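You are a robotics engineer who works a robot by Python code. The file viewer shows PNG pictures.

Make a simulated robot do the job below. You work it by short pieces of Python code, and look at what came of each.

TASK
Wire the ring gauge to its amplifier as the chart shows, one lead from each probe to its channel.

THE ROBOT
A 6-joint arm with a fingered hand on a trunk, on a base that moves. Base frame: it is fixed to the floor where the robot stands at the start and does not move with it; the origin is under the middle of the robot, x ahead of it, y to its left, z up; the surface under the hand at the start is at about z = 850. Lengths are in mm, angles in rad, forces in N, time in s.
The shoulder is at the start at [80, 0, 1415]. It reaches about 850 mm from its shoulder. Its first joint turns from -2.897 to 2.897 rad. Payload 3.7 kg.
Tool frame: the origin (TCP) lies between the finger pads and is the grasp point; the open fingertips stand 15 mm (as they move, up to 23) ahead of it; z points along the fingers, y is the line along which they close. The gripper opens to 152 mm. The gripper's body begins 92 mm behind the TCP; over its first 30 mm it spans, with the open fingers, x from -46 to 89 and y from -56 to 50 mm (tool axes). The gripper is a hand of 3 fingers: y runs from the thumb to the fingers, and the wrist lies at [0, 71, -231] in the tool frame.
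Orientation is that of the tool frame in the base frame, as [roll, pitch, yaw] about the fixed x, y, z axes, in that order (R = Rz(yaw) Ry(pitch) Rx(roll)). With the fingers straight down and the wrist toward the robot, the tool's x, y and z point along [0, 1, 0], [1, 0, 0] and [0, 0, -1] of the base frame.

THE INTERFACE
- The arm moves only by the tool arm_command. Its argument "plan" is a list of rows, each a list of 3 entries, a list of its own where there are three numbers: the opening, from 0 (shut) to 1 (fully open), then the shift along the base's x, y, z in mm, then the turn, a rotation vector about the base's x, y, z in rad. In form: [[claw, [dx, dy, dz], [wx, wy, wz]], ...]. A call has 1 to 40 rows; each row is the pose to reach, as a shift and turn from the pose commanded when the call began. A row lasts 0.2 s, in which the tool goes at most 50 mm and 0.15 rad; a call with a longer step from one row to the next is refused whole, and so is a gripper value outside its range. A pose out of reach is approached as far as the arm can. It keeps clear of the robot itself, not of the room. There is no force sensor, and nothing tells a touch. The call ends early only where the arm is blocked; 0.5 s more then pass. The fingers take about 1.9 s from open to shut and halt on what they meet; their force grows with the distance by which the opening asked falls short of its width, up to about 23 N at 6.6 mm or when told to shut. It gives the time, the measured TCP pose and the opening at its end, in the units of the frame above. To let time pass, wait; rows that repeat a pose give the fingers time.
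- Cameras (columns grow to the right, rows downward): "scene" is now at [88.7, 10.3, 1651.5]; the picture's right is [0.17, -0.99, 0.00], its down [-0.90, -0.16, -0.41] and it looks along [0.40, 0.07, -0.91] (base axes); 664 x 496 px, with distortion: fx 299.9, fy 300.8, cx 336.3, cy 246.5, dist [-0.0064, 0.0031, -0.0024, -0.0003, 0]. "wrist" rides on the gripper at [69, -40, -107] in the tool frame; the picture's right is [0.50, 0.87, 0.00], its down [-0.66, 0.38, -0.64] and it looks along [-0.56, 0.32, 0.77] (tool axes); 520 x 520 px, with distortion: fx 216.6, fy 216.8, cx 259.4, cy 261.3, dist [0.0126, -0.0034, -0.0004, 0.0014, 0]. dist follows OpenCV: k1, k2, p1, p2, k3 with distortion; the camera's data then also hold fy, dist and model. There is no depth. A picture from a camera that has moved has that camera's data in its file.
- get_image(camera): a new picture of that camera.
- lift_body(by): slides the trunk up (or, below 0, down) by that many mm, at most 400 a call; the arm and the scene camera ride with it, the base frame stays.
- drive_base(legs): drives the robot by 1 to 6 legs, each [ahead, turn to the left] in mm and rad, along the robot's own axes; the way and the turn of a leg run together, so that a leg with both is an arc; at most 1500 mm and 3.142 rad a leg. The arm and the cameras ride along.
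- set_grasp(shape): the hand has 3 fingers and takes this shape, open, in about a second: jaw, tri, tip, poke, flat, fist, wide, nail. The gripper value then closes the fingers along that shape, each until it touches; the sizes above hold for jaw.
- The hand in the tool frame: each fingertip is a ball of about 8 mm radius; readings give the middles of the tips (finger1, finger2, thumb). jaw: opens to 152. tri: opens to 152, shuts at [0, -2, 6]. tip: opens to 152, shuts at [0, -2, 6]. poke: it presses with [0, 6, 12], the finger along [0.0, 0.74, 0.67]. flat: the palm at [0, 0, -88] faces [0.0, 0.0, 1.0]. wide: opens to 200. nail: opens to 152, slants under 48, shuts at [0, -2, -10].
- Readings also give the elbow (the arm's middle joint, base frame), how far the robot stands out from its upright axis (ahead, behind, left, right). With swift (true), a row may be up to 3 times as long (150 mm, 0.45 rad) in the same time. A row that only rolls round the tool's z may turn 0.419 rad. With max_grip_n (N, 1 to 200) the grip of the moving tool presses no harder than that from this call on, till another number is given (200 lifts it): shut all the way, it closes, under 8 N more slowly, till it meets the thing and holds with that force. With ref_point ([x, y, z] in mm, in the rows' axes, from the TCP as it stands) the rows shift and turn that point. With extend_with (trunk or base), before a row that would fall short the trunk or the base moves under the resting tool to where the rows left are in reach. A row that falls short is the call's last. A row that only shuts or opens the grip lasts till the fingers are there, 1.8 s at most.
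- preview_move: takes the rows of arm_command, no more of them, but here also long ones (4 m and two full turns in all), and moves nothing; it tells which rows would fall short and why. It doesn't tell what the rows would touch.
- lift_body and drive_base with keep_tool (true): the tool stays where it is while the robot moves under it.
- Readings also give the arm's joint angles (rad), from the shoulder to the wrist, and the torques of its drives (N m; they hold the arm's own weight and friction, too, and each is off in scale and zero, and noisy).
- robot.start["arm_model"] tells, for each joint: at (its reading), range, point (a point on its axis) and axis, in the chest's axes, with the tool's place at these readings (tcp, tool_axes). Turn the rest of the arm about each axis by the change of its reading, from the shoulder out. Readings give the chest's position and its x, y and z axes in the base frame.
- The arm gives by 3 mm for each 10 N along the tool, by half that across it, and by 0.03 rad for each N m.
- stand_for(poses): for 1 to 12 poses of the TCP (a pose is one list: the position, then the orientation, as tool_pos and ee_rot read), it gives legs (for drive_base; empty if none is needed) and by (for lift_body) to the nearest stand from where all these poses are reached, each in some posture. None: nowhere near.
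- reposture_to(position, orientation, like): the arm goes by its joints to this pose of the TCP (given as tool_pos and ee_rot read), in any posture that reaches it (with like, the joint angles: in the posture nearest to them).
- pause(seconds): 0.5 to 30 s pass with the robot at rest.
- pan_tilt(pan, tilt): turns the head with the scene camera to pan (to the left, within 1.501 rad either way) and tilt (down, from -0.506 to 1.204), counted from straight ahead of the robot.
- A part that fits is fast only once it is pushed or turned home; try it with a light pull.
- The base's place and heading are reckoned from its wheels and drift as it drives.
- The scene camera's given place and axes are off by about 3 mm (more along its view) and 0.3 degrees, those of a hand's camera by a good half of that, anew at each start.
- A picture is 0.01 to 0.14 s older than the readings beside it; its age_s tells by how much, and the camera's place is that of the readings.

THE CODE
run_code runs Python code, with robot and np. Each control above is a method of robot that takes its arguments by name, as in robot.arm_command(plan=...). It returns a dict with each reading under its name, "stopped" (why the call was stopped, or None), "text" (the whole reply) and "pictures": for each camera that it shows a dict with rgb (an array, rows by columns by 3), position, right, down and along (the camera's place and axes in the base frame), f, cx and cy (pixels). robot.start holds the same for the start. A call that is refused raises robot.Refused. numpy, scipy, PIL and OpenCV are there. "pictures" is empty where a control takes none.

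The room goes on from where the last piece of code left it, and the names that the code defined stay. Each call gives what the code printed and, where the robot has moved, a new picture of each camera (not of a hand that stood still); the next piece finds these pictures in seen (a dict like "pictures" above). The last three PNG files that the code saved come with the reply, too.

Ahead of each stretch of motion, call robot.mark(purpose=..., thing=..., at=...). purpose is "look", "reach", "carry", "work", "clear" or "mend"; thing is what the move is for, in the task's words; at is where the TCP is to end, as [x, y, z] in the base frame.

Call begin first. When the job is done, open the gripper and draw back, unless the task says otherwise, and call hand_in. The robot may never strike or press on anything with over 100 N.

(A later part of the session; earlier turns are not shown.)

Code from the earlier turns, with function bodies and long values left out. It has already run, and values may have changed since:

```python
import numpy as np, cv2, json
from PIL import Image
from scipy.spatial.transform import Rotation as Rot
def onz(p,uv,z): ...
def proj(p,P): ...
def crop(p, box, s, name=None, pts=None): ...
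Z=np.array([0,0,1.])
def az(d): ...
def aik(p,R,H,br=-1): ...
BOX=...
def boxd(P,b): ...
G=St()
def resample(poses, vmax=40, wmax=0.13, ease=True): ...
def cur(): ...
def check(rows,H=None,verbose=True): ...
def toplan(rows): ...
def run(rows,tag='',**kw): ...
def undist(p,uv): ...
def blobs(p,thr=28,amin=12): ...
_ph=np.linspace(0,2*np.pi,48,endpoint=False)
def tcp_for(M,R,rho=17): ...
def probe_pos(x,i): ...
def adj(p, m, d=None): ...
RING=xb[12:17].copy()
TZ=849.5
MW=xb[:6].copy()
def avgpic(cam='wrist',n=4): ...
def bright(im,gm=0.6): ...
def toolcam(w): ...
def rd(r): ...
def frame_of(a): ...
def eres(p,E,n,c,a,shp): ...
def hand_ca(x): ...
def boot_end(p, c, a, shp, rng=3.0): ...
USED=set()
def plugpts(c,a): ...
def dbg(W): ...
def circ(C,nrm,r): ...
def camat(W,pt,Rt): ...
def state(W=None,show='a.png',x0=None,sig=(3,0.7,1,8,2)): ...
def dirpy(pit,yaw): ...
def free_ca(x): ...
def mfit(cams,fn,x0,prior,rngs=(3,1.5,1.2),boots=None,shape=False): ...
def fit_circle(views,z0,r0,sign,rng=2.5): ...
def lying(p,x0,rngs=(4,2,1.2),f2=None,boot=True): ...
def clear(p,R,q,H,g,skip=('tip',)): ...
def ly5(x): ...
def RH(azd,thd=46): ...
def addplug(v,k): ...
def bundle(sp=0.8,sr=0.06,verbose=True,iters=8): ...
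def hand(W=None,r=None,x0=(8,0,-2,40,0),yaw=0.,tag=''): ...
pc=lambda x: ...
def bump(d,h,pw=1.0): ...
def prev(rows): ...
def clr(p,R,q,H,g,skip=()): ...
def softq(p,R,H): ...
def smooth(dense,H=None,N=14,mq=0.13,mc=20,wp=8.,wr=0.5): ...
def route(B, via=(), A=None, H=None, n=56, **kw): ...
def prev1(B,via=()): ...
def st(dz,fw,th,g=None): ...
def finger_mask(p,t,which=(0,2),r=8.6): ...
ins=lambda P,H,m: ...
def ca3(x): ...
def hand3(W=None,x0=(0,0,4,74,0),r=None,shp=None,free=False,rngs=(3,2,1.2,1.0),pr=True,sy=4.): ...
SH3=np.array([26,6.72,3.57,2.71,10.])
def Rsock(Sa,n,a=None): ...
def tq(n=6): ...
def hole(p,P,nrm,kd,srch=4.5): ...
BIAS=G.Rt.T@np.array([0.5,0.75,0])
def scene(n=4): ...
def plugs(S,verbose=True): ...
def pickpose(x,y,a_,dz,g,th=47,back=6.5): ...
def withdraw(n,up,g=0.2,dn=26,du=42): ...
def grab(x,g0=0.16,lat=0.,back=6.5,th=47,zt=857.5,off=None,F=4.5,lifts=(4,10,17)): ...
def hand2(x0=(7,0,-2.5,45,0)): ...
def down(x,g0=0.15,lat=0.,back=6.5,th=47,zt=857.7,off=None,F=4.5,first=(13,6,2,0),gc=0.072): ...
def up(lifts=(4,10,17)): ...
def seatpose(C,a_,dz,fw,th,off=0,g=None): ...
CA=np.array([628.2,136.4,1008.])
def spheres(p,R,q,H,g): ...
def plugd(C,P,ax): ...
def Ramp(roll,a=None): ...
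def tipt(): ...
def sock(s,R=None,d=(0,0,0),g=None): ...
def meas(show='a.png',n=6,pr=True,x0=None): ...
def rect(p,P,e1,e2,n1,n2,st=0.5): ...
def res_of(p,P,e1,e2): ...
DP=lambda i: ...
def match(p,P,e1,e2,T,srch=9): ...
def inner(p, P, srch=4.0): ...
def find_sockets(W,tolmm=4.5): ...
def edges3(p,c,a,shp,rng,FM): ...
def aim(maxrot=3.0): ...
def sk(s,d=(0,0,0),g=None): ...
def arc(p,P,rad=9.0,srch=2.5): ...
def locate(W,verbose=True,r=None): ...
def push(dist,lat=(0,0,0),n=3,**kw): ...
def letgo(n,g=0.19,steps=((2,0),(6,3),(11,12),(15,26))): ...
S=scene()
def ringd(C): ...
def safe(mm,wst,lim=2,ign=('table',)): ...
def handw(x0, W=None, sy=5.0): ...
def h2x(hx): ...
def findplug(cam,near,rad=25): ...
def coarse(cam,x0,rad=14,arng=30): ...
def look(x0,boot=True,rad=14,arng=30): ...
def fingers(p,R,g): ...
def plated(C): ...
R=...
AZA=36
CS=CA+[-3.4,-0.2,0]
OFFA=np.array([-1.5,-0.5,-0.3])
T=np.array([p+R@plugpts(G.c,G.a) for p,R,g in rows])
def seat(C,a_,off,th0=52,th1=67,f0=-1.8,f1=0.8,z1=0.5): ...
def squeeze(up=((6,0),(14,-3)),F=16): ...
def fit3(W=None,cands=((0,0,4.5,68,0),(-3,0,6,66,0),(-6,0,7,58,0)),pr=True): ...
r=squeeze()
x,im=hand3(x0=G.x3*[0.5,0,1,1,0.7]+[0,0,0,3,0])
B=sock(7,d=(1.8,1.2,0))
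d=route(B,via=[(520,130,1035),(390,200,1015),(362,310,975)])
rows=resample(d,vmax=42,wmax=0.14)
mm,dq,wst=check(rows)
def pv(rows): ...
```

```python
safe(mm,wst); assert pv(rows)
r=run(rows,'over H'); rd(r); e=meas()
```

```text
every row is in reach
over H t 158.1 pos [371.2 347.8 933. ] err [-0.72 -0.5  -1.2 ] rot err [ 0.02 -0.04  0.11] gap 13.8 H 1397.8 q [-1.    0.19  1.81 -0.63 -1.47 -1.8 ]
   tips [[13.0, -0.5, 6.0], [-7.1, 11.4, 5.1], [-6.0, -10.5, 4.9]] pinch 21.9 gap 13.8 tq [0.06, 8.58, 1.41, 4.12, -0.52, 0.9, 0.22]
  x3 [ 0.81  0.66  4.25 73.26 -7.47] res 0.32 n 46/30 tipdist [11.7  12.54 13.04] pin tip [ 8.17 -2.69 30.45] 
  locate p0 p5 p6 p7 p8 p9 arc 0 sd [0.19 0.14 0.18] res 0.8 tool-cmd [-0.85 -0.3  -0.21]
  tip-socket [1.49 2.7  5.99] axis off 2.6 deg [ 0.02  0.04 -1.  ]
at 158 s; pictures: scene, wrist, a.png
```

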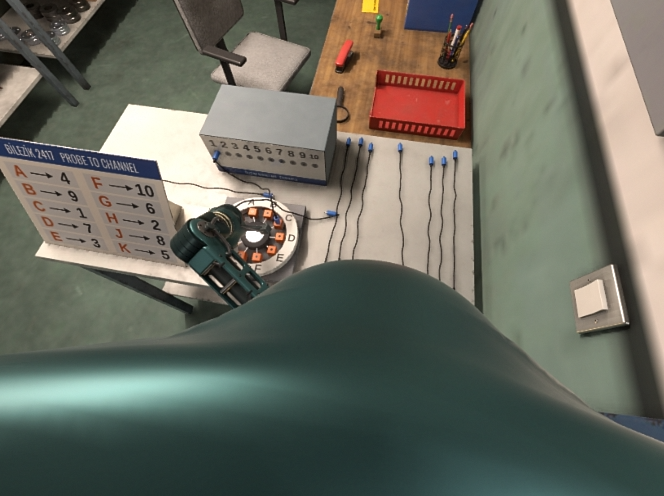

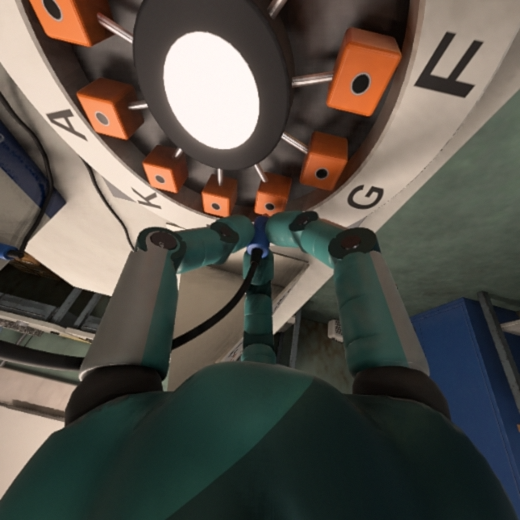

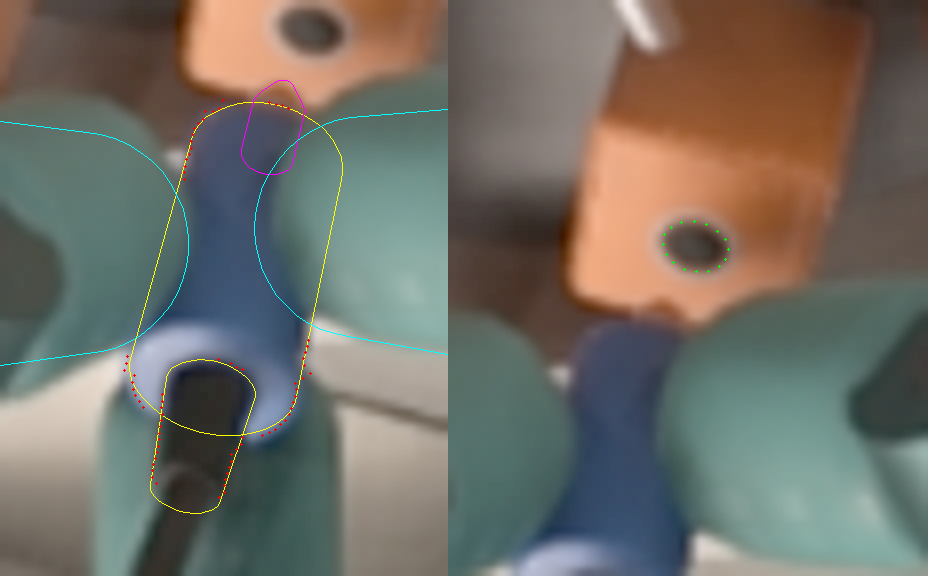

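```python
G.TL=[np.array([[12.45,7.42,5.5],[-11.85,6.32,5.1],[0.05,-12.09,4.9]])]
def meas(show='a.png',n=6,pr=True,x0=None,add=True):
    if add: G.TL.append(np.array(G.r['fingertips']))
    W=avgpic(n=n); x,im=hand3(W,x0=G.x3 if x0 is None else x0,pr=pr,r={'fingertips':np.mean(G.TL,0)}); pt,Rt=locate(W,verbose=pr); G.pt,G.Rt=pt,Rt; cam=camat(W,pt,Rt); G.cam=cam
    e=pt+Rt@tipt()-G.S; ax=Rt@G.a; G.e=e
    print('  tip-socket',e,'axis off %.1f deg'%np.degrees(np.arccos(ax@G.Sa)),ax)
    uv=proj(cam,G.S); box=(int(uv[0])-30,int(uv[1])-30,int(uv[0])+30,int(uv[1])+42)
    im2=bright(crop(cam,box,8),0.6).copy(); T=lambda q:np.round((np.atleast_2d(q)-box[:2]+.5)*8-.5).astype(np.int32)
    for rr in ((3,) if G.Sa[2]<-.5 else (3,9)):
        for q in T(proj(cam,circ(G.S,G.Sa,rr)[::3])): cv2.circle(im2,tuple(int(z) for z in q),1,(0,255,0),-1)
    G.im=np.hstack([im,im2])
    if show: Image.fromarray(cv2.resize(G.im,None,fx=0.6,fy=0.6,interpolation=cv2.INTER_AREA)).save(show)
    return e
e=meas(n=10,show=None); aim(); robot.mark(purpose='work',thing='push the plug into probe H',at=sk(-8.7)[0].tolist())
r=run([sk(4),sk(1.5),sk(0.3),sk(-1.5),sk(-4)],'in',max_grip_n=19); rd(r); e=meas()
```

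```text
x3 [ 0.98  0.55  3.87 73.76 -6.77] res 0.30 n 48/29 tipdist [12.33 12.81 13.01] pin tip [ 8.03 -2.44 30.19] 
  locate p0 p5 p6 p7 p8 p9 arc 0 sd [0.19 0.14 0.18] res 0.8 tool-cmd [-0.85 -0.3  -0.22]
  tip-socket [1.39 2.87 6.32] axis off 3.4 deg [ 0.02  0.06 -1.  ]
in t 159.6 pos [369.5 346.6 924.6] err [-1.39 -0.07  0.58] rot err [ 0.35 -0.24  0.06] gap 13.5 H 1397.9 q [-1.    0.2   1.76 -0.64 -1.48 -1.8 ]
   tips [[13.9, -0.2, 5.6], [-4.7, 9.9, 4.1], [-6.0, -10.5, 4.9]] pinch 20.5 gap 13.5 tq [0.62, 7.38, 2.25, 3.23, -0.11, 0.49, 0.18]
  x3 [ 1.31  0.15  3.04 75.92 -5.45] res 0.27 n 52/34 tipdist [12.18 12.56 12.84] pin tip [ 7.25 -2.18 29.7 ] 
  locate p0 p5 p6 p8 p9 arc 0 sd [0.19 0.14 0.18] res 0.6 tool-cmd [-0.84 -0.4   0.9 ]
  tip-socket [ 0.37  0.55 -2.15] axis off 3.8 deg [ 0.02  0.06 -1.  ]
at 160 s; pictures: scene, wrist, a.png
```

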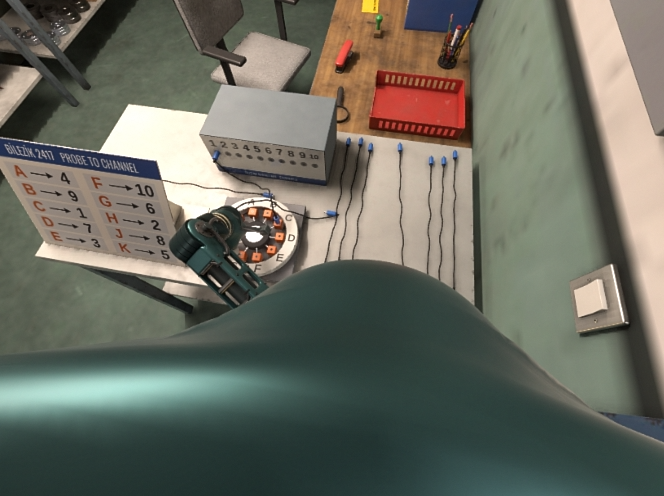

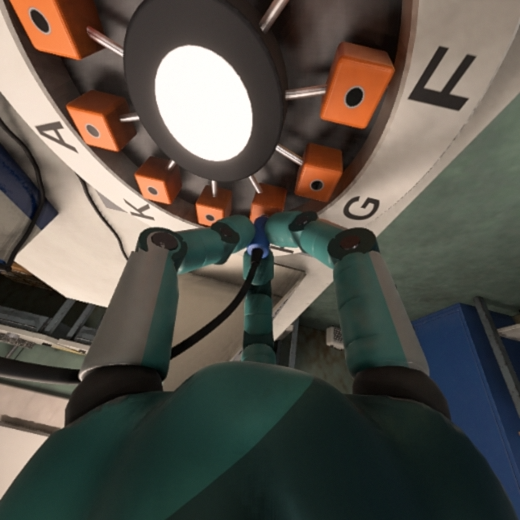

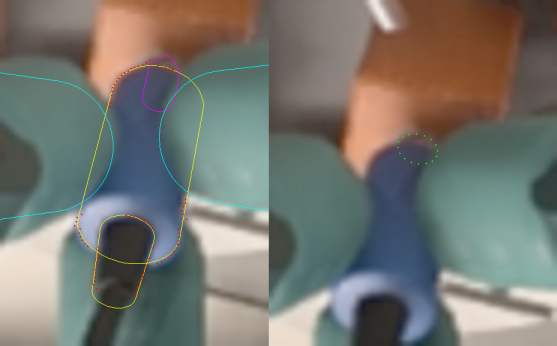

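```python
def home(dist=10.5,lat=None):
    e=G.e-G.Sa*(G.e@G.Sa); lat=-0.5*e if lat is None else np.array(lat,float)
    r=push(dist,lat,n=4); e1=meas(add=False,show=None); im0=G.im; d1=(G.pt-G.p-G.off)@G.Sa; print('  depth %.1f, give %.1f'%(e1@G.Sa,-d1))
    if e1@G.Sa<7.3: Image.fromarray(im0).save('a.png'); print('NOT HOME'); return False
    r=push(d1-2.0,n=2); e2=meas(add=False,show=None); print('  pulled: depth %.1f, give %.1f'%(e2@G.Sa,-(G.pt-G.p-G.off)@G.Sa))
    Image.fromarray(cv2.resize(np.hstack([im0,G.im]),None,fx=0.6,fy=0.6,interpolation=cv2.INTER_AREA)).save('a.png'); return e2@G.Sa>e1@G.Sa-0.8
print(home())
```

```text
push t 160.7 pos [370.3 346.5 920.9] err [-0.4   0.11  7.38] rot err [ 0.55 -0.36 -0.02] gap 14.0 H 1399.6 q [-1.    0.2   1.75 -0.64 -1.46 -1.78]
   tips [[13.9, -0.2, 5.6], [-4.7, 9.9, 4.1], [-5.4, -9.4, 4.3]] pinch 19.3 gap 14.0 tq [0.04, 5.09, 1.76, -0.17, 0.47, -0.25, 0.0]
  x3 [ 1.49  0.35  2.06 76.16 -4.77] res 0.25 n 55/32 tipdist [12.02 12.55 13.09] pin tip [ 7.11 -1.61 28.79] 
  locate p0 p5 p6 p9 arc 0 sd [0.18 0.14 0.18] res 0.4 tool-cmd [-0.47 -0.31  7.62]
  tip-socket [ 0.29  0.68 -4.95] axis off 4.5 deg [ 0.02  0.08 -1.  ]
  depth 4.9, give 7.8
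NOT HOME
False
at 161 s; pictures: scene, wrist, a.png
```

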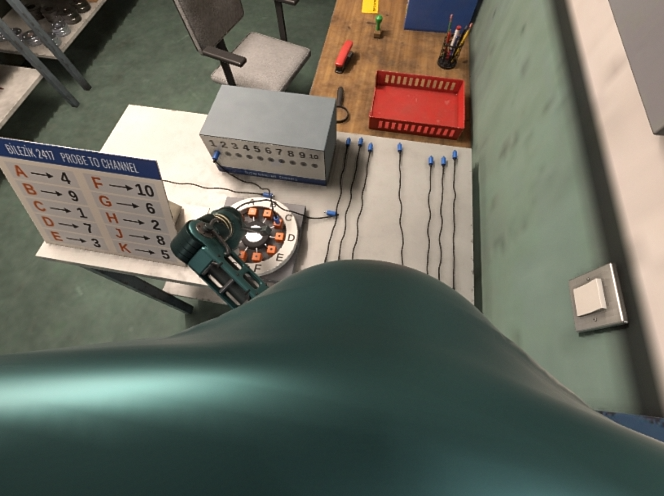

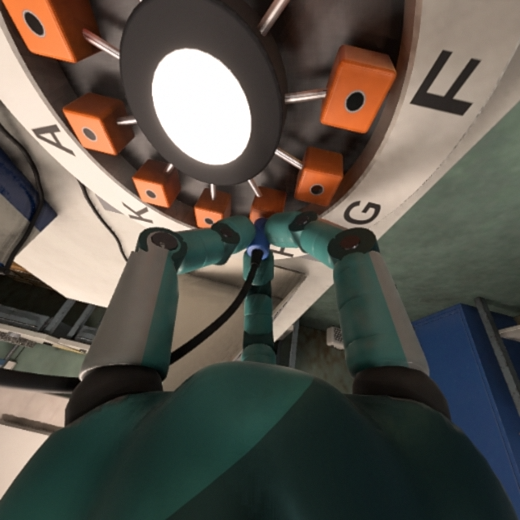

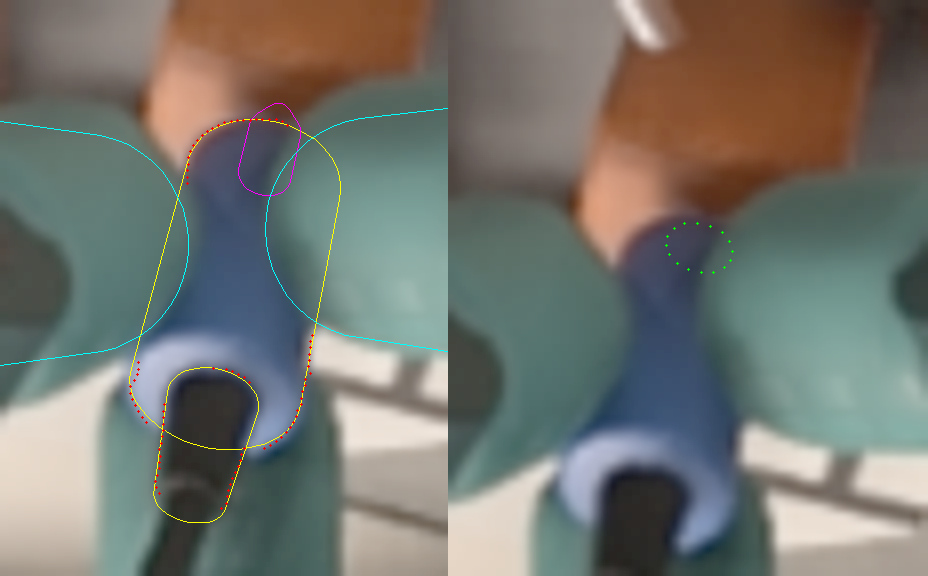

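```python
def straighten(k=0.9,extra=0.,kl=0.5):
    v=np.cross(G.Rt@G.a,G.Sa)*k; e=G.e-G.Sa*(G.e@G.Sa); p0,R0,g=cur(); piv=G.S-(G.pt-G.p); rows=[]
    for t in (0.35,0.7,1):
        Q=Rot.from_rotvec(v*t).as_matrix(); rows.append((piv+Q@(p0-piv)+(G.Sa*extra-kl*e)*t,Q@R0,g))
    r=run(rows,'straighten'); rd(r); return meas(add=False)
e=straighten()
```

```text
straighten t 161.7 pos [370.3 348.1 917.1] err [-0.65  0.34  3.43] rot err [ 0.36 -0.2  -0.15] gap 14.0 H 1398.7 q [-1.02  0.25  1.69 -0.66 -1.51 -1.81]
   tips [[13.9, -0.2, 5.6], [-4.7, 9.9, 4.1], [-5.2, -9.6, 5.5]] pinch 19.5 gap 14.0 tq [1.09, 6.64, 1.97, 1.96, 0.28, 0.16, 0.11]
  x3 [ 1.46  0.33  2.49 76.91 -4.52] res 0.27 n 53/35 tipdist [12.08 12.59 13.06] pin tip [ 6.88 -1.56 29.3 ] 
  locate p0 p5 p6 p9 arc 0 sd [0.19 0.15 0.17] res 0.5 tool-cmd [-0.28  0.16  4.11]
  tip-socket [ 0.3   0.75 -8.92] axis off 1.1 deg [ 0.    0.02 -1.  ]
at 162 s; pictures: scene, wrist, a.png
```

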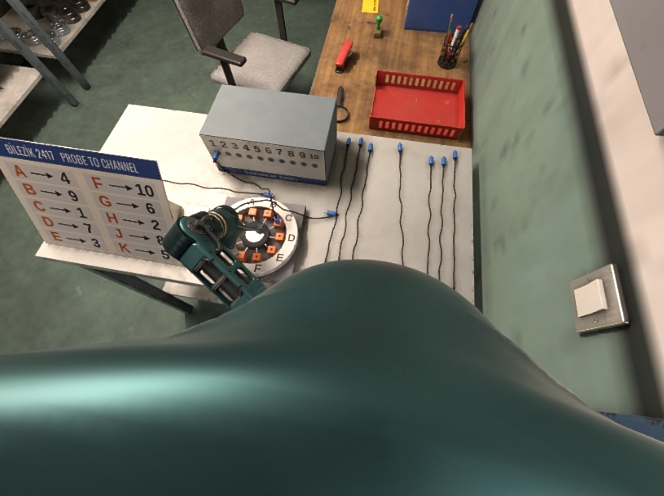

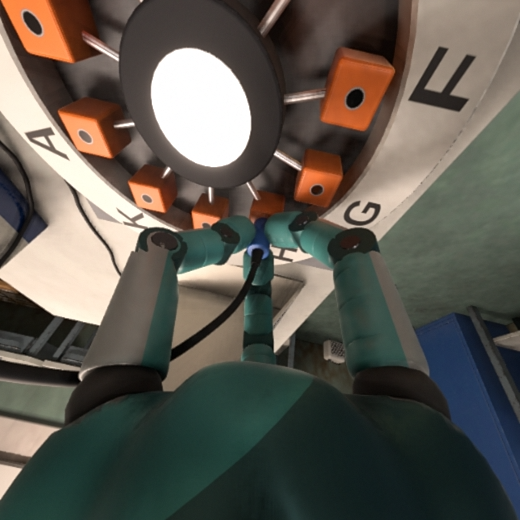

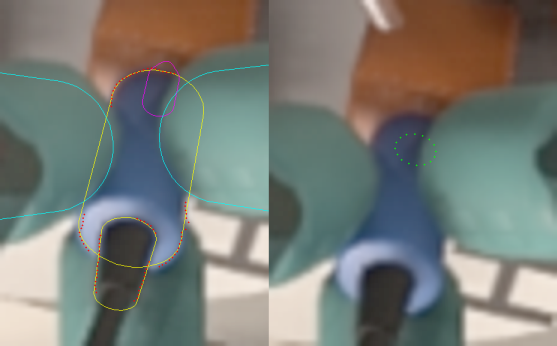

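```python
BIAS=BIAS*0.5
d1=(G.pt-G.p-G.off)@G.Sa; r=push(d1-2.0,n=2); e2=meas(add=False,show=None); print('give',-(G.pt-G.p-G.off)@G.Sa)
assert e2@G.Sa>8
USED.add(('p',7)); w=withdraw(az(-140),Z); mm,dq,wst=check(w)
robot.mark(purpose='clear',thing='plug in probe H',at=w[-1][0].tolist())
p,R,g=w[-1]; B=(np.array([365,215,1005.]),Rot.from_rotvec([0,0,-0.5]).as_matrix()@R,0.17); d=route(B,via=[(345,290,995)],A=w[-1]); rows=resample(d,vmax=42,wmax=0.14); mm,dq,wst=check(rows); safe(mm,wst)
r=run(w+rows,'let go')
S=scene(); pl=plugs(S); Image.fromarray(bright(crop(S,(190,140,370,290),7),0.9)).save('a.png')
```

```text
push t 162.6 pos [370.2 348.6 917.6] err [-0.75  0.84 -2.4 ] rot err [ 0.06  0.19 -0.07] gap 12.8 H 1398.1 q [-1.02  0.25  1.69 -0.66 -1.52 -1.82]
   tips [[14.4, 0.6, 6.2], [-4.7, 9.9, 4.1], [-6.3, -10.7, 4.7]] pinch 20.6 gap 12.8 tq [0.53, 9.85, 1.71, 4.54, -0.46, 0.65, 0.23]
  x3 [ 1.45  0.13  3.42 77.75 -4.63] res 0.26 n 53/41 tipdist [12.12 12.77 12.91] pin tip [ 6.72 -1.88 30.27] 
  locate p0 p5 p6 p9 arc 0 sd [0.19 0.15 0.17] res 0.5 tool-cmd [-0.61  0.15 -1.37]
  tip-socket [ 0.11  0.24 -9.01] axis off 1.4 deg [ 0.01  0.02 -1.  ]
give -1.1591692273070748
rows 5 margin 0.33 max dq 0.09 q end [-1.04  0.22  1.9  -0.68 -1.68 -1.92] {'chart': (49, 'fing', 1), 'table': (54, 'knuck', 1), 'plate': (33, 'knuck', 1), 'ring': (12, 'knuck', 1), 'p7': (8, 'knuck', 0)}
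rows 6 margin -0.02 max dq 0.13 q end [-0.89  0.16  2.18 -0.88 -2.02 -1.87] {'p7': (43, 'knuck', 0)}
Traceback (most recent call last):
  File "code148", line 6, in <module>
    p,R,g=w[-1]; B=(np.array([365,215,1005.]),Rot.from_rotvec([0,0,-0.5]).as_matrix()@R,0.17); d=route(B,via=[(345,290,995)],A=w[-1]); rows=resample(d,vmax=42,wmax=0.14); mm,dq,wst=check(rows); safe(mm,wst)
                                                                                                                                                                                                  ~~~~^^^^^^^^
  File "code132", line 5, in safe
    if mm<0.02 or bad: raise RuntimeError(('unsafe',mm,bad))
                       ^^^^^^^^^^^^^^^^^^^^^^^^^^^^^^^^^^^^^
RuntimeError: ('unsafe', np.float64(-0.01638647091462131), {})
at 163 s; pictures: scene, wrist
```

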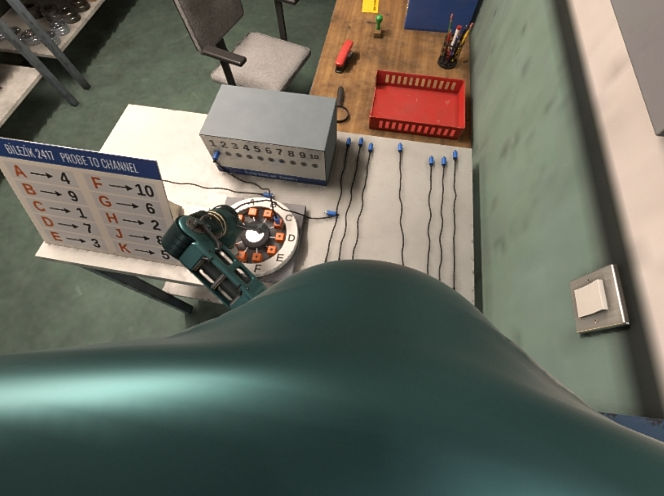

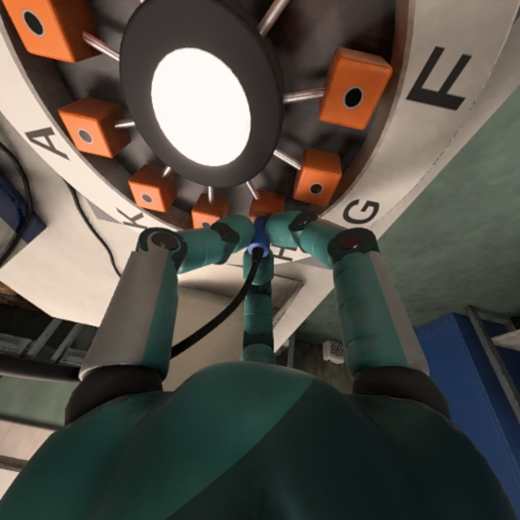

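```python
S=scene(8); pl=plugs(S); Image.fromarray(bright(crop(S,(220,165,360,260),9),0.9)).save('a.png')
```

```text
px [360.5 140.8] at 820 54 az -4
  px [348.1 140.8] at 813 95 az 3
  px [370.2 146.4] at 802 20 az 3
  px [399.5 146.7] at 817 -76 az 3
  px [215.6 154.7] at 683 512 az 7
  px [454.5 154. ] at 816 -255 az -2
  px [430.6 160. ] at 779 -179 az 1
  px [443.5 160.2] at 785 -220 az -1
  px [266.3 194.6] at 562 308 az 74
  px [331.2 212.9] at 533 102 az 88
at 163 s; pictures: a.png
```

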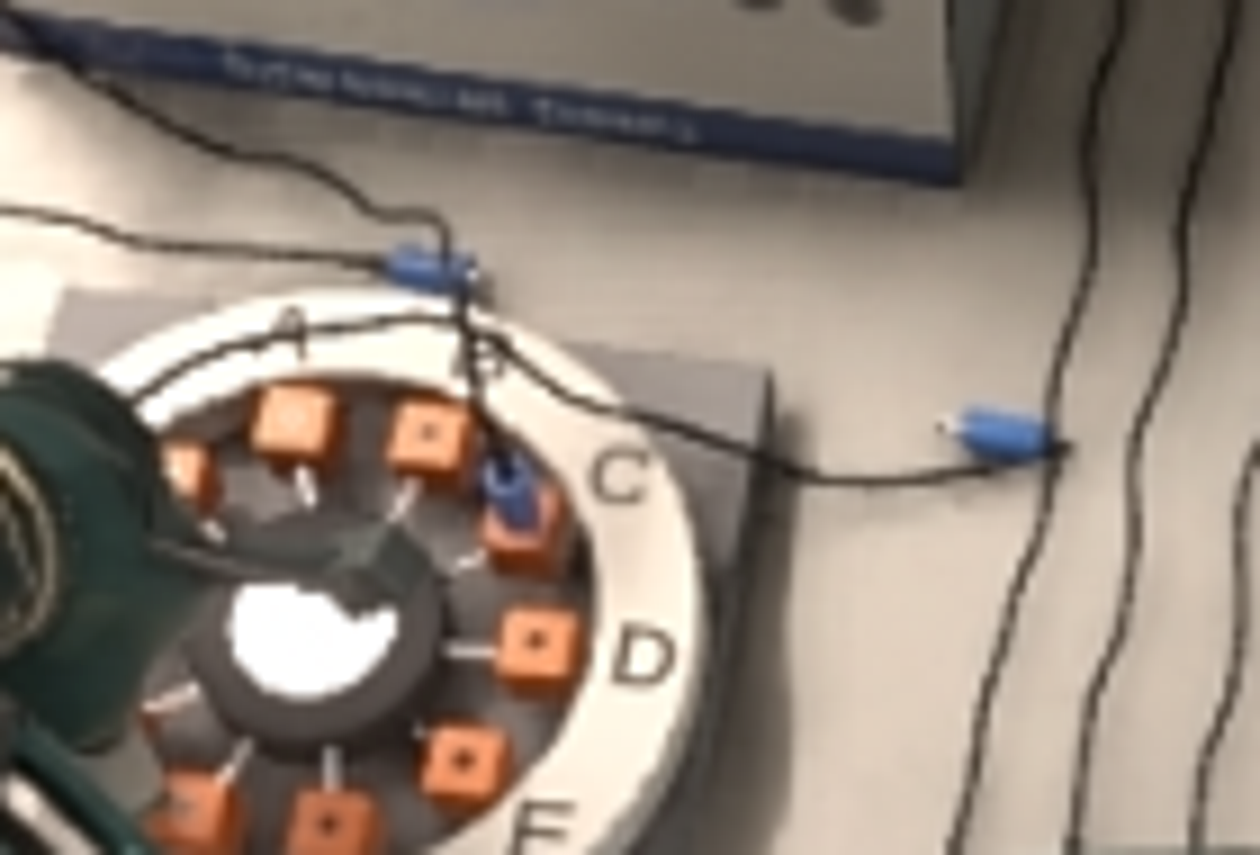

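```python
w=withdraw(az(-140),Z); B=pickpose(535,106,80,22,0.15,th=47); print(aik(B[0],B[1],G.H)[1])
d=route(B,via=[(350,260,1000),(420,130,985),(510,85,925)],A=w[-1],mc=15); rows=resample(d,vmax=42,wmax=0.14); mm,dq,wst=check(rows); safe(mm,wst); assert pv(w+rows)
robot.mark(purpose='clear',thing='plug in probe H',at=w[-1][0].tolist()); r=run(w,'let go')
robot.mark(purpose='reach',thing='free plug of the lead from probe H',at=pickpose(533,103,80,0,0.15)[0].tolist()); r=run(rows,'hover'); rd(r)
x,im=look([533,103,88]); S=scene(6)
Image.fromarray(np.hstack([im,bright(crop(G.W,(170,140,338,308),3),0.7),bright(crop(S,(268,175,352,259),6),0.9)])).save('a.png')
```

```text
0.03479255823919836
rows 22 margin 0.03 max dq 0.15 q end [ 0.11  0.67  0.72  0.42 -1.97 -0.66] {'table': (21, 'knuck', 21), 'p7': (38, 'knuck', 0)}
every row is in reach
let go t 165.1 pos [349.2 331.3 962.5] err [-1.83  0.25  0.5 ] rot err [0.06 0.19 0.04] gap 30.8 H 1398.1 q [-1.04  0.22  1.91 -0.67 -1.68 -1.92]
hover t 169.7 pos [533.4 100.3 888.7] err [-0.68 -0.47 -1.31] rot err [ 0.02  0.1  -0.1 ] gap 23.2 H 1398.1 q [ 0.11  0.67  0.73  0.43 -1.98 -0.65]
   tips [[20.2, 0.4, 5.6], [-10.6, 17.7, 5.9], [-10.0, -17.3, 5.7]] pinch 35.0 gap 23.2 tq [0.46, 11.89, 1.97, 3.28, 0.78, -0.47, 0.01]
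  coarse [531.56 101.67  87.65] lying [532.22 100.99  88.08] res 0.19 n 62 implied-cmd [-1.48 -0.88 -1.31]
at 170 s; pictures: scene, wrist, a.png
```

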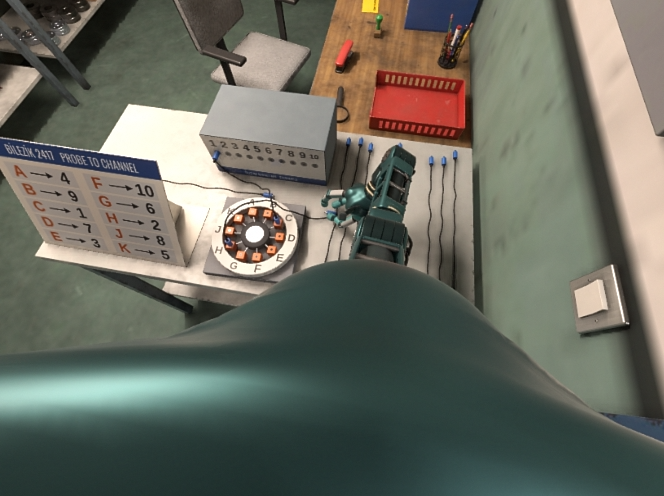

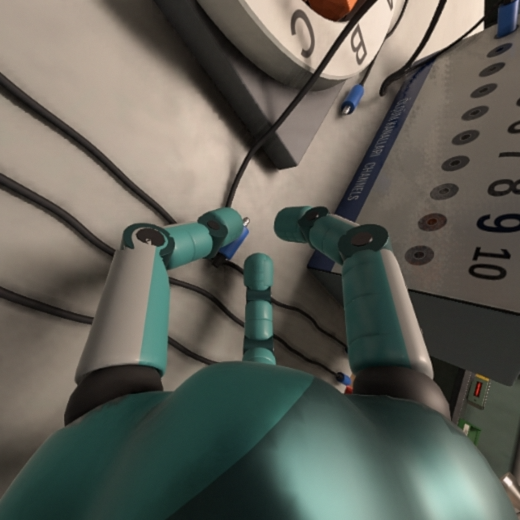

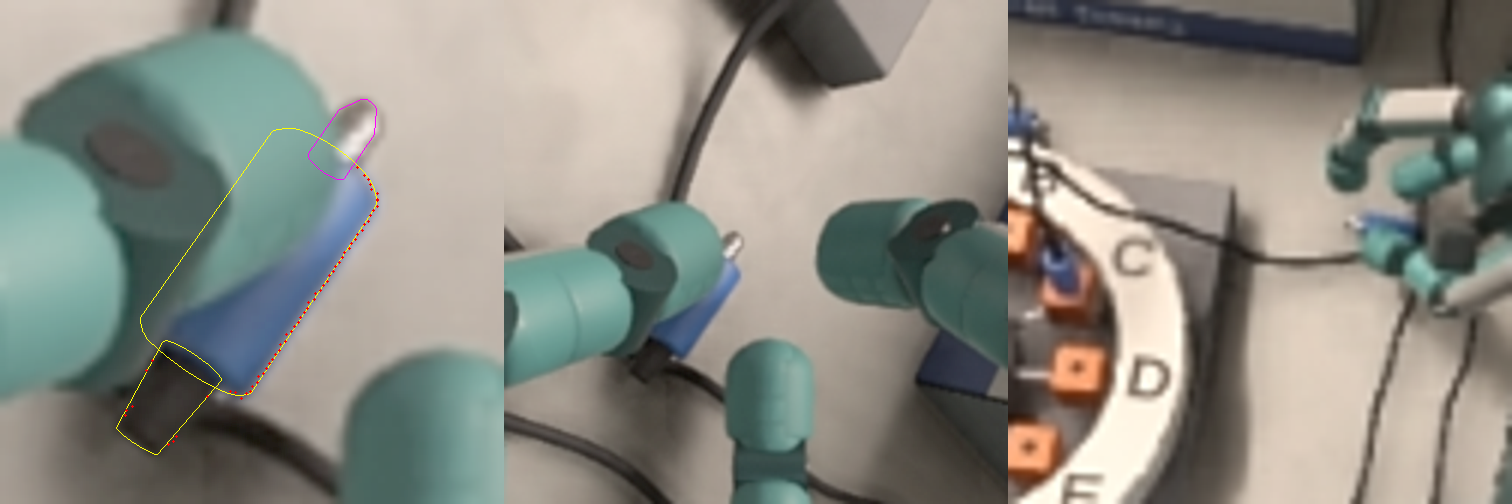

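```python
cam=adj(G.W,MW); S=G.Sc
for uv in ((228.5,263.8),(242,271.5),(172,220),(120,175)): print('lead1',onz(cam,uv,TZ+2))
sl=np.array([(268+(u-1008)/6-.5,175+v/6-.5) for u,v in ((1355,257),(1320,259),(1280,261),(1245,255),(1210,240),(1160,224))]); Sl=np.vstack([np.linspace(sl[i],sl[i+1],20) for i in range(5)])
for uv in ((228.5,206.5),(235,183),(247,158),(262,138)):
    hs=np.arange(2,45,0.5); dd=[np.linalg.norm(Sl-proj(S,onz(cam,uv,TZ+h)),axis=1).min() for h in hs]; h=hs[np.argmin(dd)]; print('own',onz(cam,uv,TZ+h),'h',h,'res %.2f'%min(dd),' on table',onz(cam,uv,TZ+2))
```

```text
lead1 [543.83  86.14 852.74]
lead1 [558.68  87.8  852.74]
lead1 [491.68  86.64 852.74]
lead1 [457.38  88.96 852.74]
own [517.14 119.7  853.74] h 3.0 res 0.18  on table [517.58 120.13 852.74]
own [501.81 123.73 877.24] h 26.5 res 0.02  on table [511.52 137.04 852.74]
own [505.4  153.34 860.24] h 9.5 res 0.04  on table [508.2  158.55 852.74]
own [504.73 171.18 863.74] h 13.0 res 0.06  on table [508.89 180.54 852.74]
at 170 s; pictures: none, as the robot has not moved
```

```python
for th in (42,44,46): print(th,[(a_,round(float(aik(*pickpose(x[0],x[1],a_,0,0.15,th=th)[:2],G.H)[1]),2),round(float(aik(*pickpose(x[0],x[1],a_,12,0.15,th=th)[:2],G.H)[1]),2)) for a_ in (78,81,84,87)])
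def down(x,g0=0.15,lat=0.,back=6.5,th=44,zt=857.7,off=None,F=4.5,first=(13,6,2,0),gc=0.076,ha=None,slide=0.):
    off=(G.pt-G.p) if off is None else off; off=off.copy(); off[2]=(off[2]+G.r['tool_pos'][2]-G.p[2])/2
    R=RH(x[2] if ha is None else ha,th); M=np.array([x[0],x[1],zt])-back*az(x[2])-off+az(x[2]+90)*lat
    G.P=P=lambda g,dz=0,f=0.:(tcp_for(M+Z*dz+f*az(x[2]),R,16),R,g)
    rows=[P(g0,dz,slide) for dz in first] if not slide else [P(g0,dz,slide) for dz in first[:-1]]+[P(g0,1.5,slide*0.5),P(g0,1.2,-1),P(g0,0)]
    mm,dq,wst=check(rows,verbose=False); safe(mm+0.015,wst,lim=-1)
    r=run(rows+[P(gc)]*3,'pinch',max_grip_n=F); rd(r)
    for k in range(3):
        if r['finger_gap']<=16.8: break
        r=robot.pause(seconds=0.7); G.r=r; rd(r)
    G.Wp=avgpic(n=4); return r
r=down(x,g0=0.15,back=4.5,th=44,ha=81,slide=4.5,lat=0.5,first=(14,7,2.5,0))
x_,im=handw(h2x([4.5,0,-2.3,44,-5]),W=G.Wp,sy=8); Image.fromarray(im).save('a.png')
```

```text
42 [(78, 0.08, 0.02), (81, 0.11, 0.04), (84, 0.1, 0.07), (87, -0.01, 0.1)]
44 [(78, 0.1, 0.03), (81, 0.13, 0.05), (84, 0.07, 0.09), (87, -0.04, 0.08)]
46 [(78, 0.12, 0.05), (81, 0.11, 0.07), (84, -0.0, 0.11), (87, -0.07, -0.0)]
pinch t 172.1 pos [533.7  98.8 868.7] err [ 0.43  0.05 -0.4 ] rot err [-0.    0.06 -0.02] gap 13.7 H 1398.1 q [ 0.09  0.72  0.57  0.36 -1.87 -0.69]
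   tips [[7.8, -0.3, 4.6], [-7.7, 13.3, 5.7], [-7.3, -12.9, 5.9]] pinch 26.2 gap 13.7 tq [0.8, 11.1, 1.66, 2.8, 0.32, -0.14, 0.22]
  x3 [-11.11   0.26   5.76  43.35  -0.98] res 0.25 n 42/27 tipdist [13.99 13.35 13.35] delta -2.6 back 3.3 pin [ 8.71 -0.21 24.71]
at 172 s; pictures: scene, wrist, a.png
```

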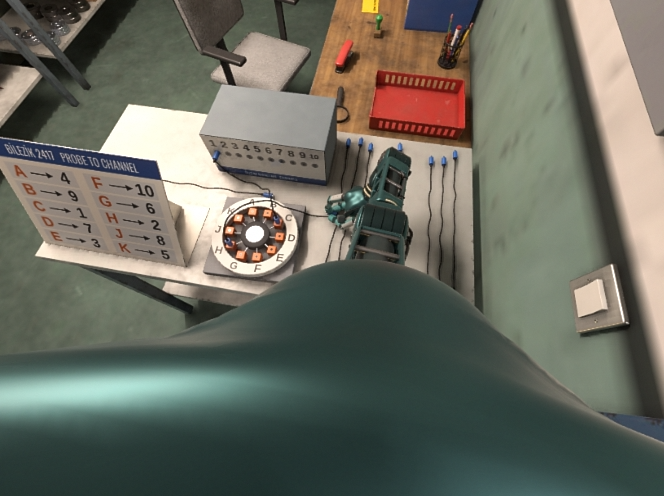

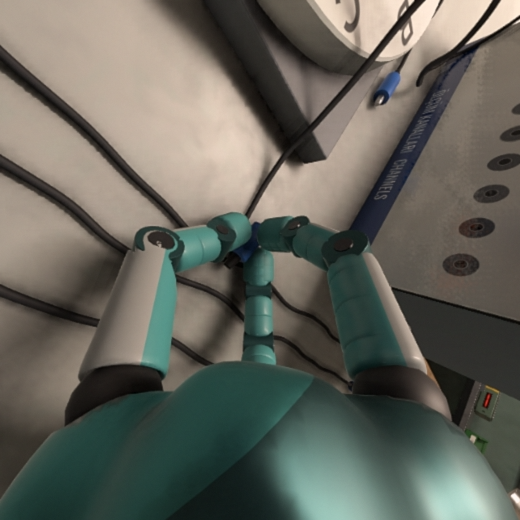

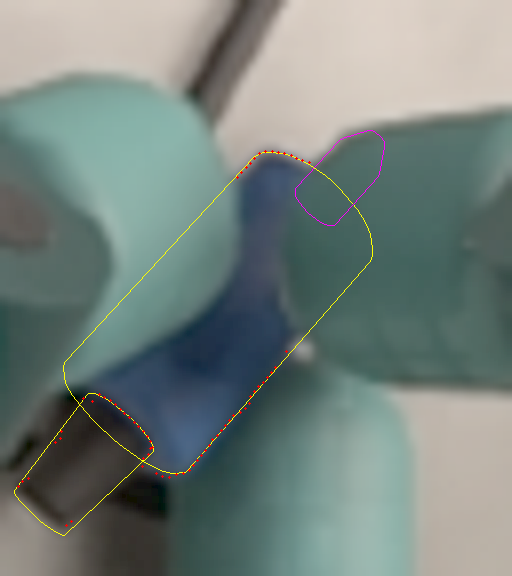

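```python
robot.mark(purpose='carry',thing='lead plug for channel 2 (seat it in the fingers on the amplifier corner)',at=seatpose(CS,AZA,1,0,66)[0].tolist())
r=up((4,9,15)); x,im0=handw(G.x3+[0,0,0,2,0])
def held(): 
    ok=G.delta>-4.8 and 24<np.linalg.norm(np.diff(np.array(G.r['fingertips'])[1:],axis=0))<29 and np.abs(np.array([np.linalg.norm(np.cross(t-G.c,G.a)) for t in np.array(G.r['fingertips'])[1:]])-13.4).max()<1.6
    if not ok: raise RuntimeError('plug not held')
Image.fromarray(im0).save('a.png'); held()
B=seatpose(CS,AZA,18,1,52,np.array([-2.5,0,-0.8]))
d=route(B,via=[(556,104,950),(592,118,1032)],mc=12); rows=resample(d,vmax=35,wmax=0.11); mm,dq,wst=check(rows); safe(mm,wst)
T=np.array([p+R@plugpts(G.c,G.a) for p,R,g in rows]); print('pin to amp',boxd(T,BOX['amp']).round(0))
r=run(rows,'hover'); rd(r); x,im=handw(G.x3); pt,Rt=locate(G.W); Image.fromarray(np.hstack([im0,im])).save('a.png')
```

```text
lift t 173.2 pos [530.4  98.5 883.3] err [-2.87 -0.25 -0.8 ] rot err [-0.13  0.05  0.07] gap 12.1 H 1398.1 q [ 0.09  0.68  0.72  0.37 -1.97 -0.65]
   tips [[9.4, 0.9, 4.1], [-7.7, 12.1, 6.2], [-7.3, -12.9, 5.9]] pinch 24.9 gap 12.1 tq [1.3, 11.89, 1.98, 3.45, 1.02, -0.5, 0.04]
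  x3 [-11.41  -0.28   6.11  43.45  -0.75] res 0.20 n 48/27 tipdist [15.77 12.62 12.87] delta -2.6 back 3.2 pin [ 8.63 -0.64 24.99]
rows 13 margin 0.05 max dq 0.20 q end [ 0.01  0.54  1.49  0.82 -1.9   0.45] {'amp': (16, 'knuck', 12), 'table': (19, 'knuck', 0)}
pin to amp [89. 84. 78. 72. 64. 55. 46. 36. 26. 21. 20. 20. 20.]
hover t 176.3 pos [ 624.6  137.6 1035.8] err [-3.35  0.93 -0.99] rot err [-0.02 -0.05  0.15] gap 12.6 H 1398.1 q [ 0.01  0.53  1.5   0.82 -1.91  0.46]
   tips [[9.9, 0.3, 4.2], [-7.7, 12.1, 6.2], [-7.3, -12.9, 5.9]] pinch 24.9 gap 12.6 tq [1.0, 11.44, 1.62, 3.1, 1.03, 0.75, 0.04]
  x3 [-10.6   -0.56   5.32  44.79   0.08] res 0.27 n 41/36 tipdist [15.72 12.77 12.54] delta -2.1 back 3.1 pin [ 8.44 -0.53 24.89]
  locate d6 c6 d7 c7 d8 c8 c9 arc 0 sd [0.31 0.29 0.35] res 0.8 tool-cmd [-4.16  0.57 -1.03]
at 176 s; pictures: scene, wrist, a.png
```

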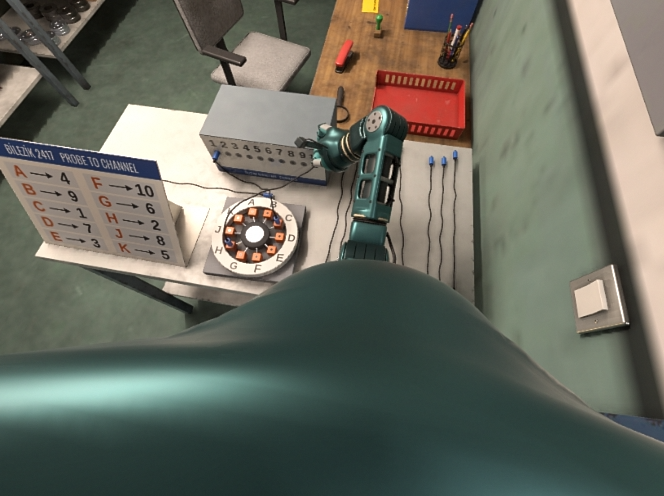

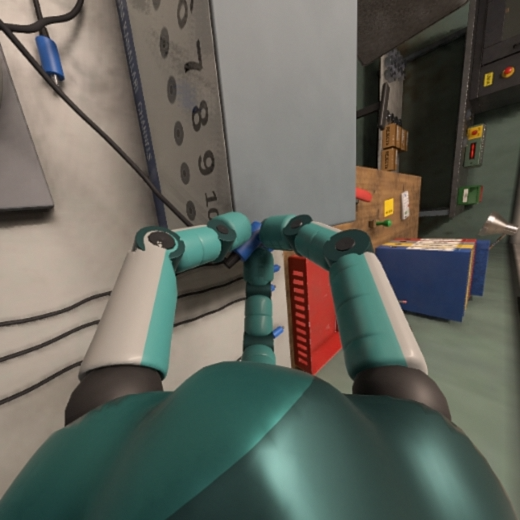

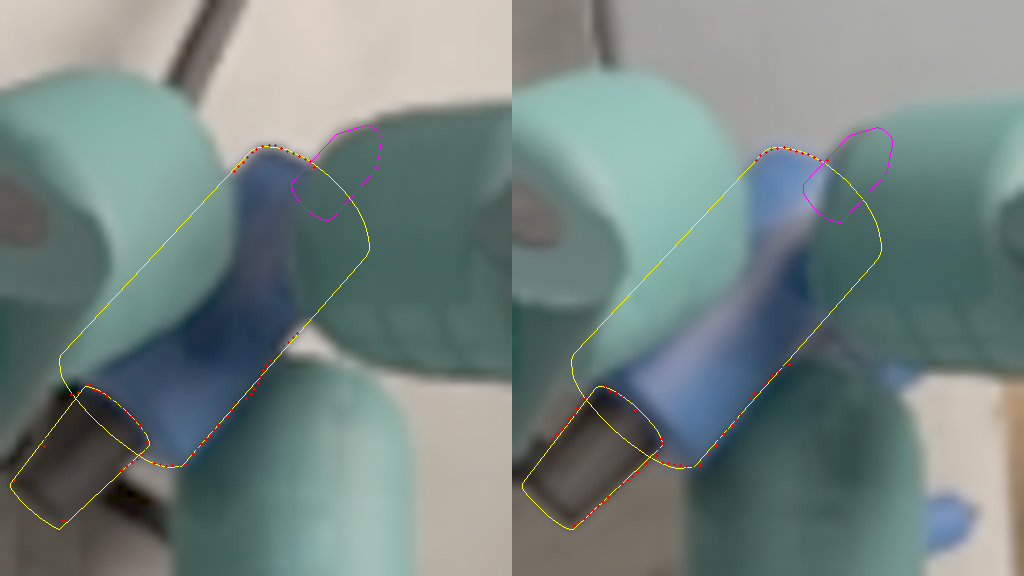

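```python
robot.mark(purpose='work',thing='seat the plug for channel 2 deeper in the fingers',at=seatpose(CS,AZA,1,0,67)[0].tolist())
r=seat(CS,AZA,np.array([-2.9,-0.5,-0.3]),f0=3.6,f1=-0.4,th1=66)
x,im=fit3(cands=((0,0,3,66,0),(0,0,0,66,0),(-3,0,3,62,0),(-7,0,4,55,0))); Image.fromarray(np.hstack([im,bright(crop(G.W,(231,203,287,275),8),0.45)])).save('a.png')
```

```text
touch t 177.2 pos [ 628.7  140.  1029.5] err [-1.62  1.4   2.42] rot err [ 0.27 -0.21  0.25] gap 13.0 H 1400.2 q [ 0.02  0.52  1.47  0.82 -1.87  0.41]
press t 178.5 pos [ 624.1  135.6 1024.4] err [-1.17  0.67  5.96] rot err [ 0.33 -0.98  0.3 ] gap 12.4 H 1398.4 q [ 0.07  0.39  1.5   0.93 -1.68  0.19]
   tips [[12.0, -0.9, 5.2], [-6.3, 10.5, 5.4], [-8.3, -14.4, 8.0]] pinch 25.0 gap 12.4 tq [1.36, 6.46, 2.03, 0.55, -0.73, -1.06, 0.73]
  x3 [-5.01 -2.44  2.83 44.52 -0.92] res 0.26 n 66/38 tipdist [12.58 12.88 12.52] pin tip [12.34 -2.83 23.06]
at 178 s; pictures: scene, wrist, a.png
```

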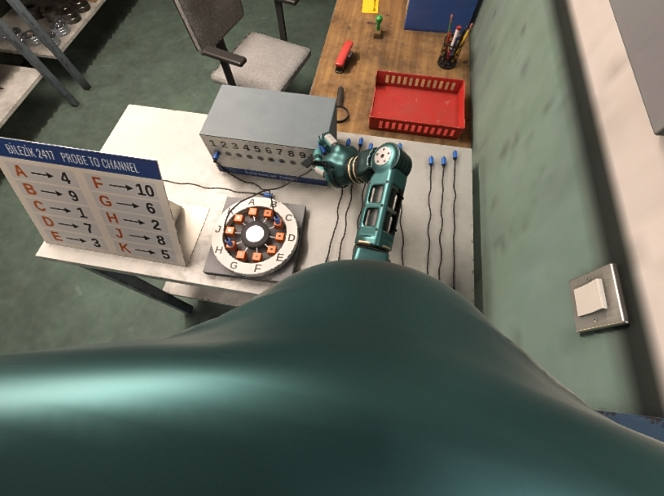

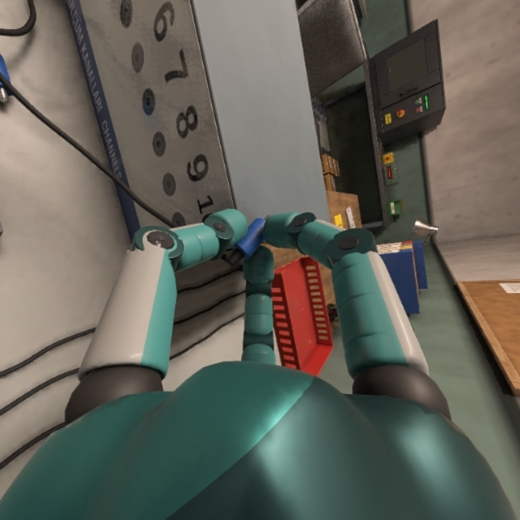

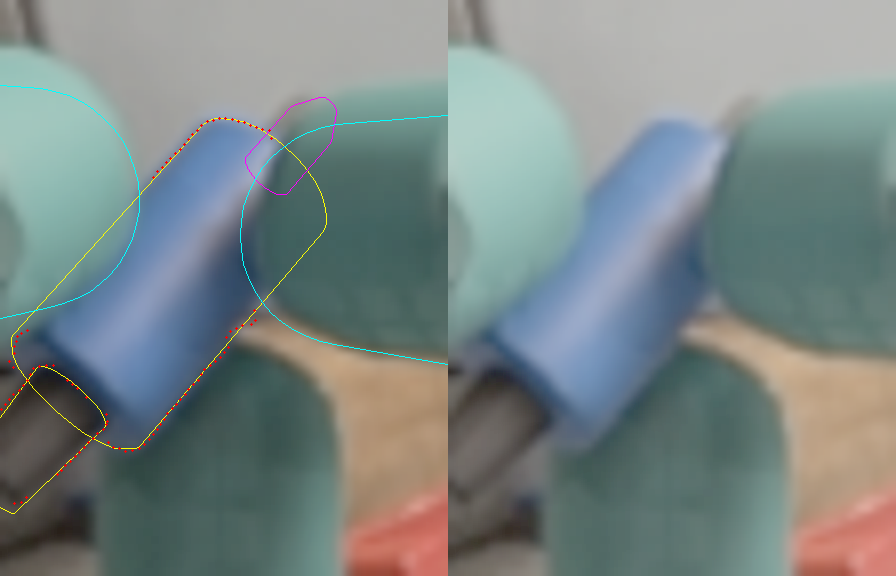

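```python
P=G.Ps; robot.mark(purpose='mend',thing='seat the plug for channel 2, lay it flat',at=P(0.5,2)[0].tolist())
r=run([P(3,0.3),P(4.5,1.8),P(4,3),P(2,2.8),P(0.6,2.2)],'press'); rd(r); G.f1=2.2
x,im=fit3(cands=((0,0,3,66,0),(0,0,0,66,0),(-3,0,3,62,0),(-5,-2,3,48,0))); Image.fromarray(np.hstack([im,bright(crop(G.W,(231,203,287,275),8),0.45)])).save('a.png')
```

```text
press t 179.8 pos [ 626.4  135.8 1024.8] err [-0.97 -0.66  6.26] rot err [ 0.38 -0.66  0.36] gap 13.2 H 1398.4 q [ 0.07  0.4   1.49  0.93 -1.68  0.19]
   tips [[12.0, -0.9, 5.2], [-6.3, 10.5, 5.4], [-8.6, -14.7, 7.3]] pinch 25.3 gap 13.2 tq [1.04, 7.28, 2.11, 0.47, -0.59, -0.16, 0.57]
  x3 [-4.12 -2.79  1.76 50.11 -0.33] res 0.24 n 67/46 tipdist [12.99 13.31 12.63] pin tip [10.8  -2.93 23.85]
at 180 s; pictures: scene, wrist, a.png
```

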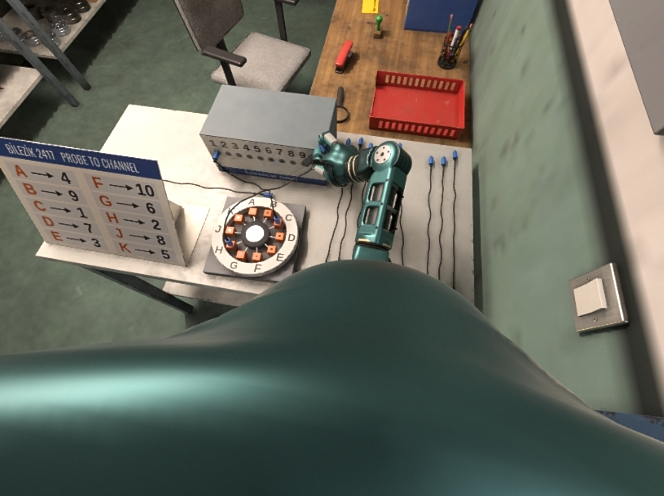

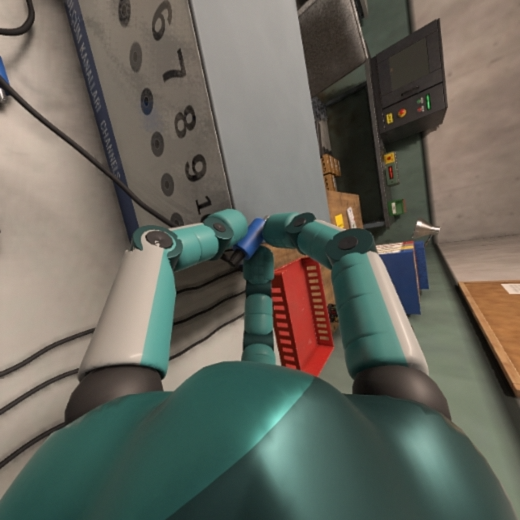

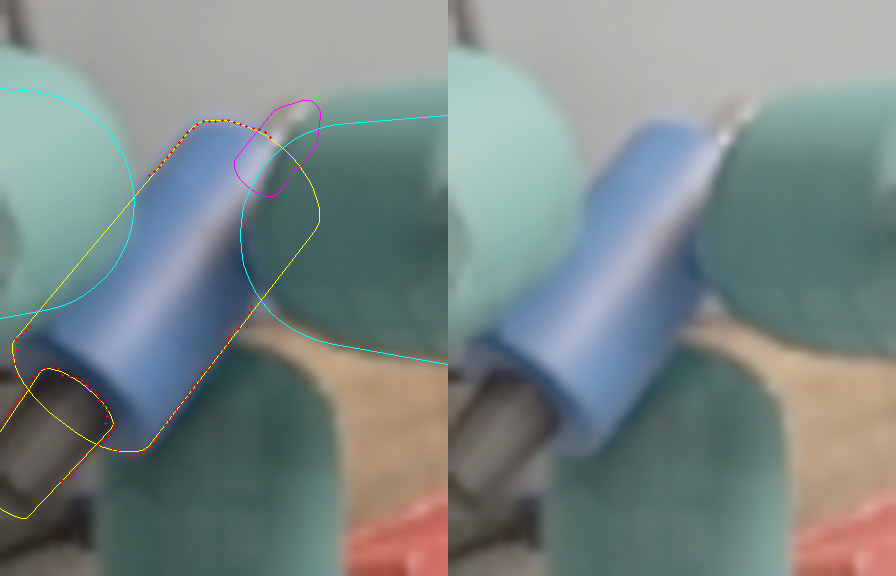

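```python
W=avgpic(n=10); pt,Rt=locate(W); cam=camat(W,pt,Rt); t=pt+np.array(G.r['fingertips'])@Rt.T; print(t-CA); c,a=pt+Rt@G.c,Rt@G.a; print('plug',c-CA,a)
C,r_=fingers(pt,Rt,0.08); d=boxd(C,((627.2,136.4,840),(850,486,1008)))-r_; print('finger clear',d.reshape(3,-1).min(1))
Pp=np.vstack([c+a*s+6.8*(np.outer(np.cos(_ph),frame_of(a)[0])+np.outer(np.sin(_ph),frame_of(a)[1])) for s in np.arange(-13,13.1,0.5)]); dd=boxd(Pp,((627.2,136.4,840),(850,486,1008))); print('plug clear',dd.min(),Pp[dd.argmin()]-CA)
ed2=np.vstack([CA+[s,0,0] for s in range(0,60,3)]+[CA+[0,s,0] for s in range(0,60,3)]+[CA-[0,0,s] for s in range(0,60,3)])
S=scene(8)
Image.fromarray(np.hstack([bright(crop(cam,(160,170,300,300),6,pts=proj(cam,ed2)),0.55),bright(crop(S,(290,130,350,195),12),0.8)])).save('a.png')
```

```text
locate c5 d6 c6 d7 c7 d8 c8 arc 0 sd [0.34 0.26 0.35] res 0.8 tool-cmd [-2.14 -1.03  6.05]
[[ 4.16  5.38 25.51]
 [ 5.2  -7.98  8.68]
 [-8.94 12.8   5.77]]
plug [-0.12  4.57 10.93] [0.77 0.57 0.29]
finger clear [18.79  3.63  1.9 ]
plug clear 3.1497211156222225 [-2.26  0.96  2.89]
at 180 s; pictures: a.png
```

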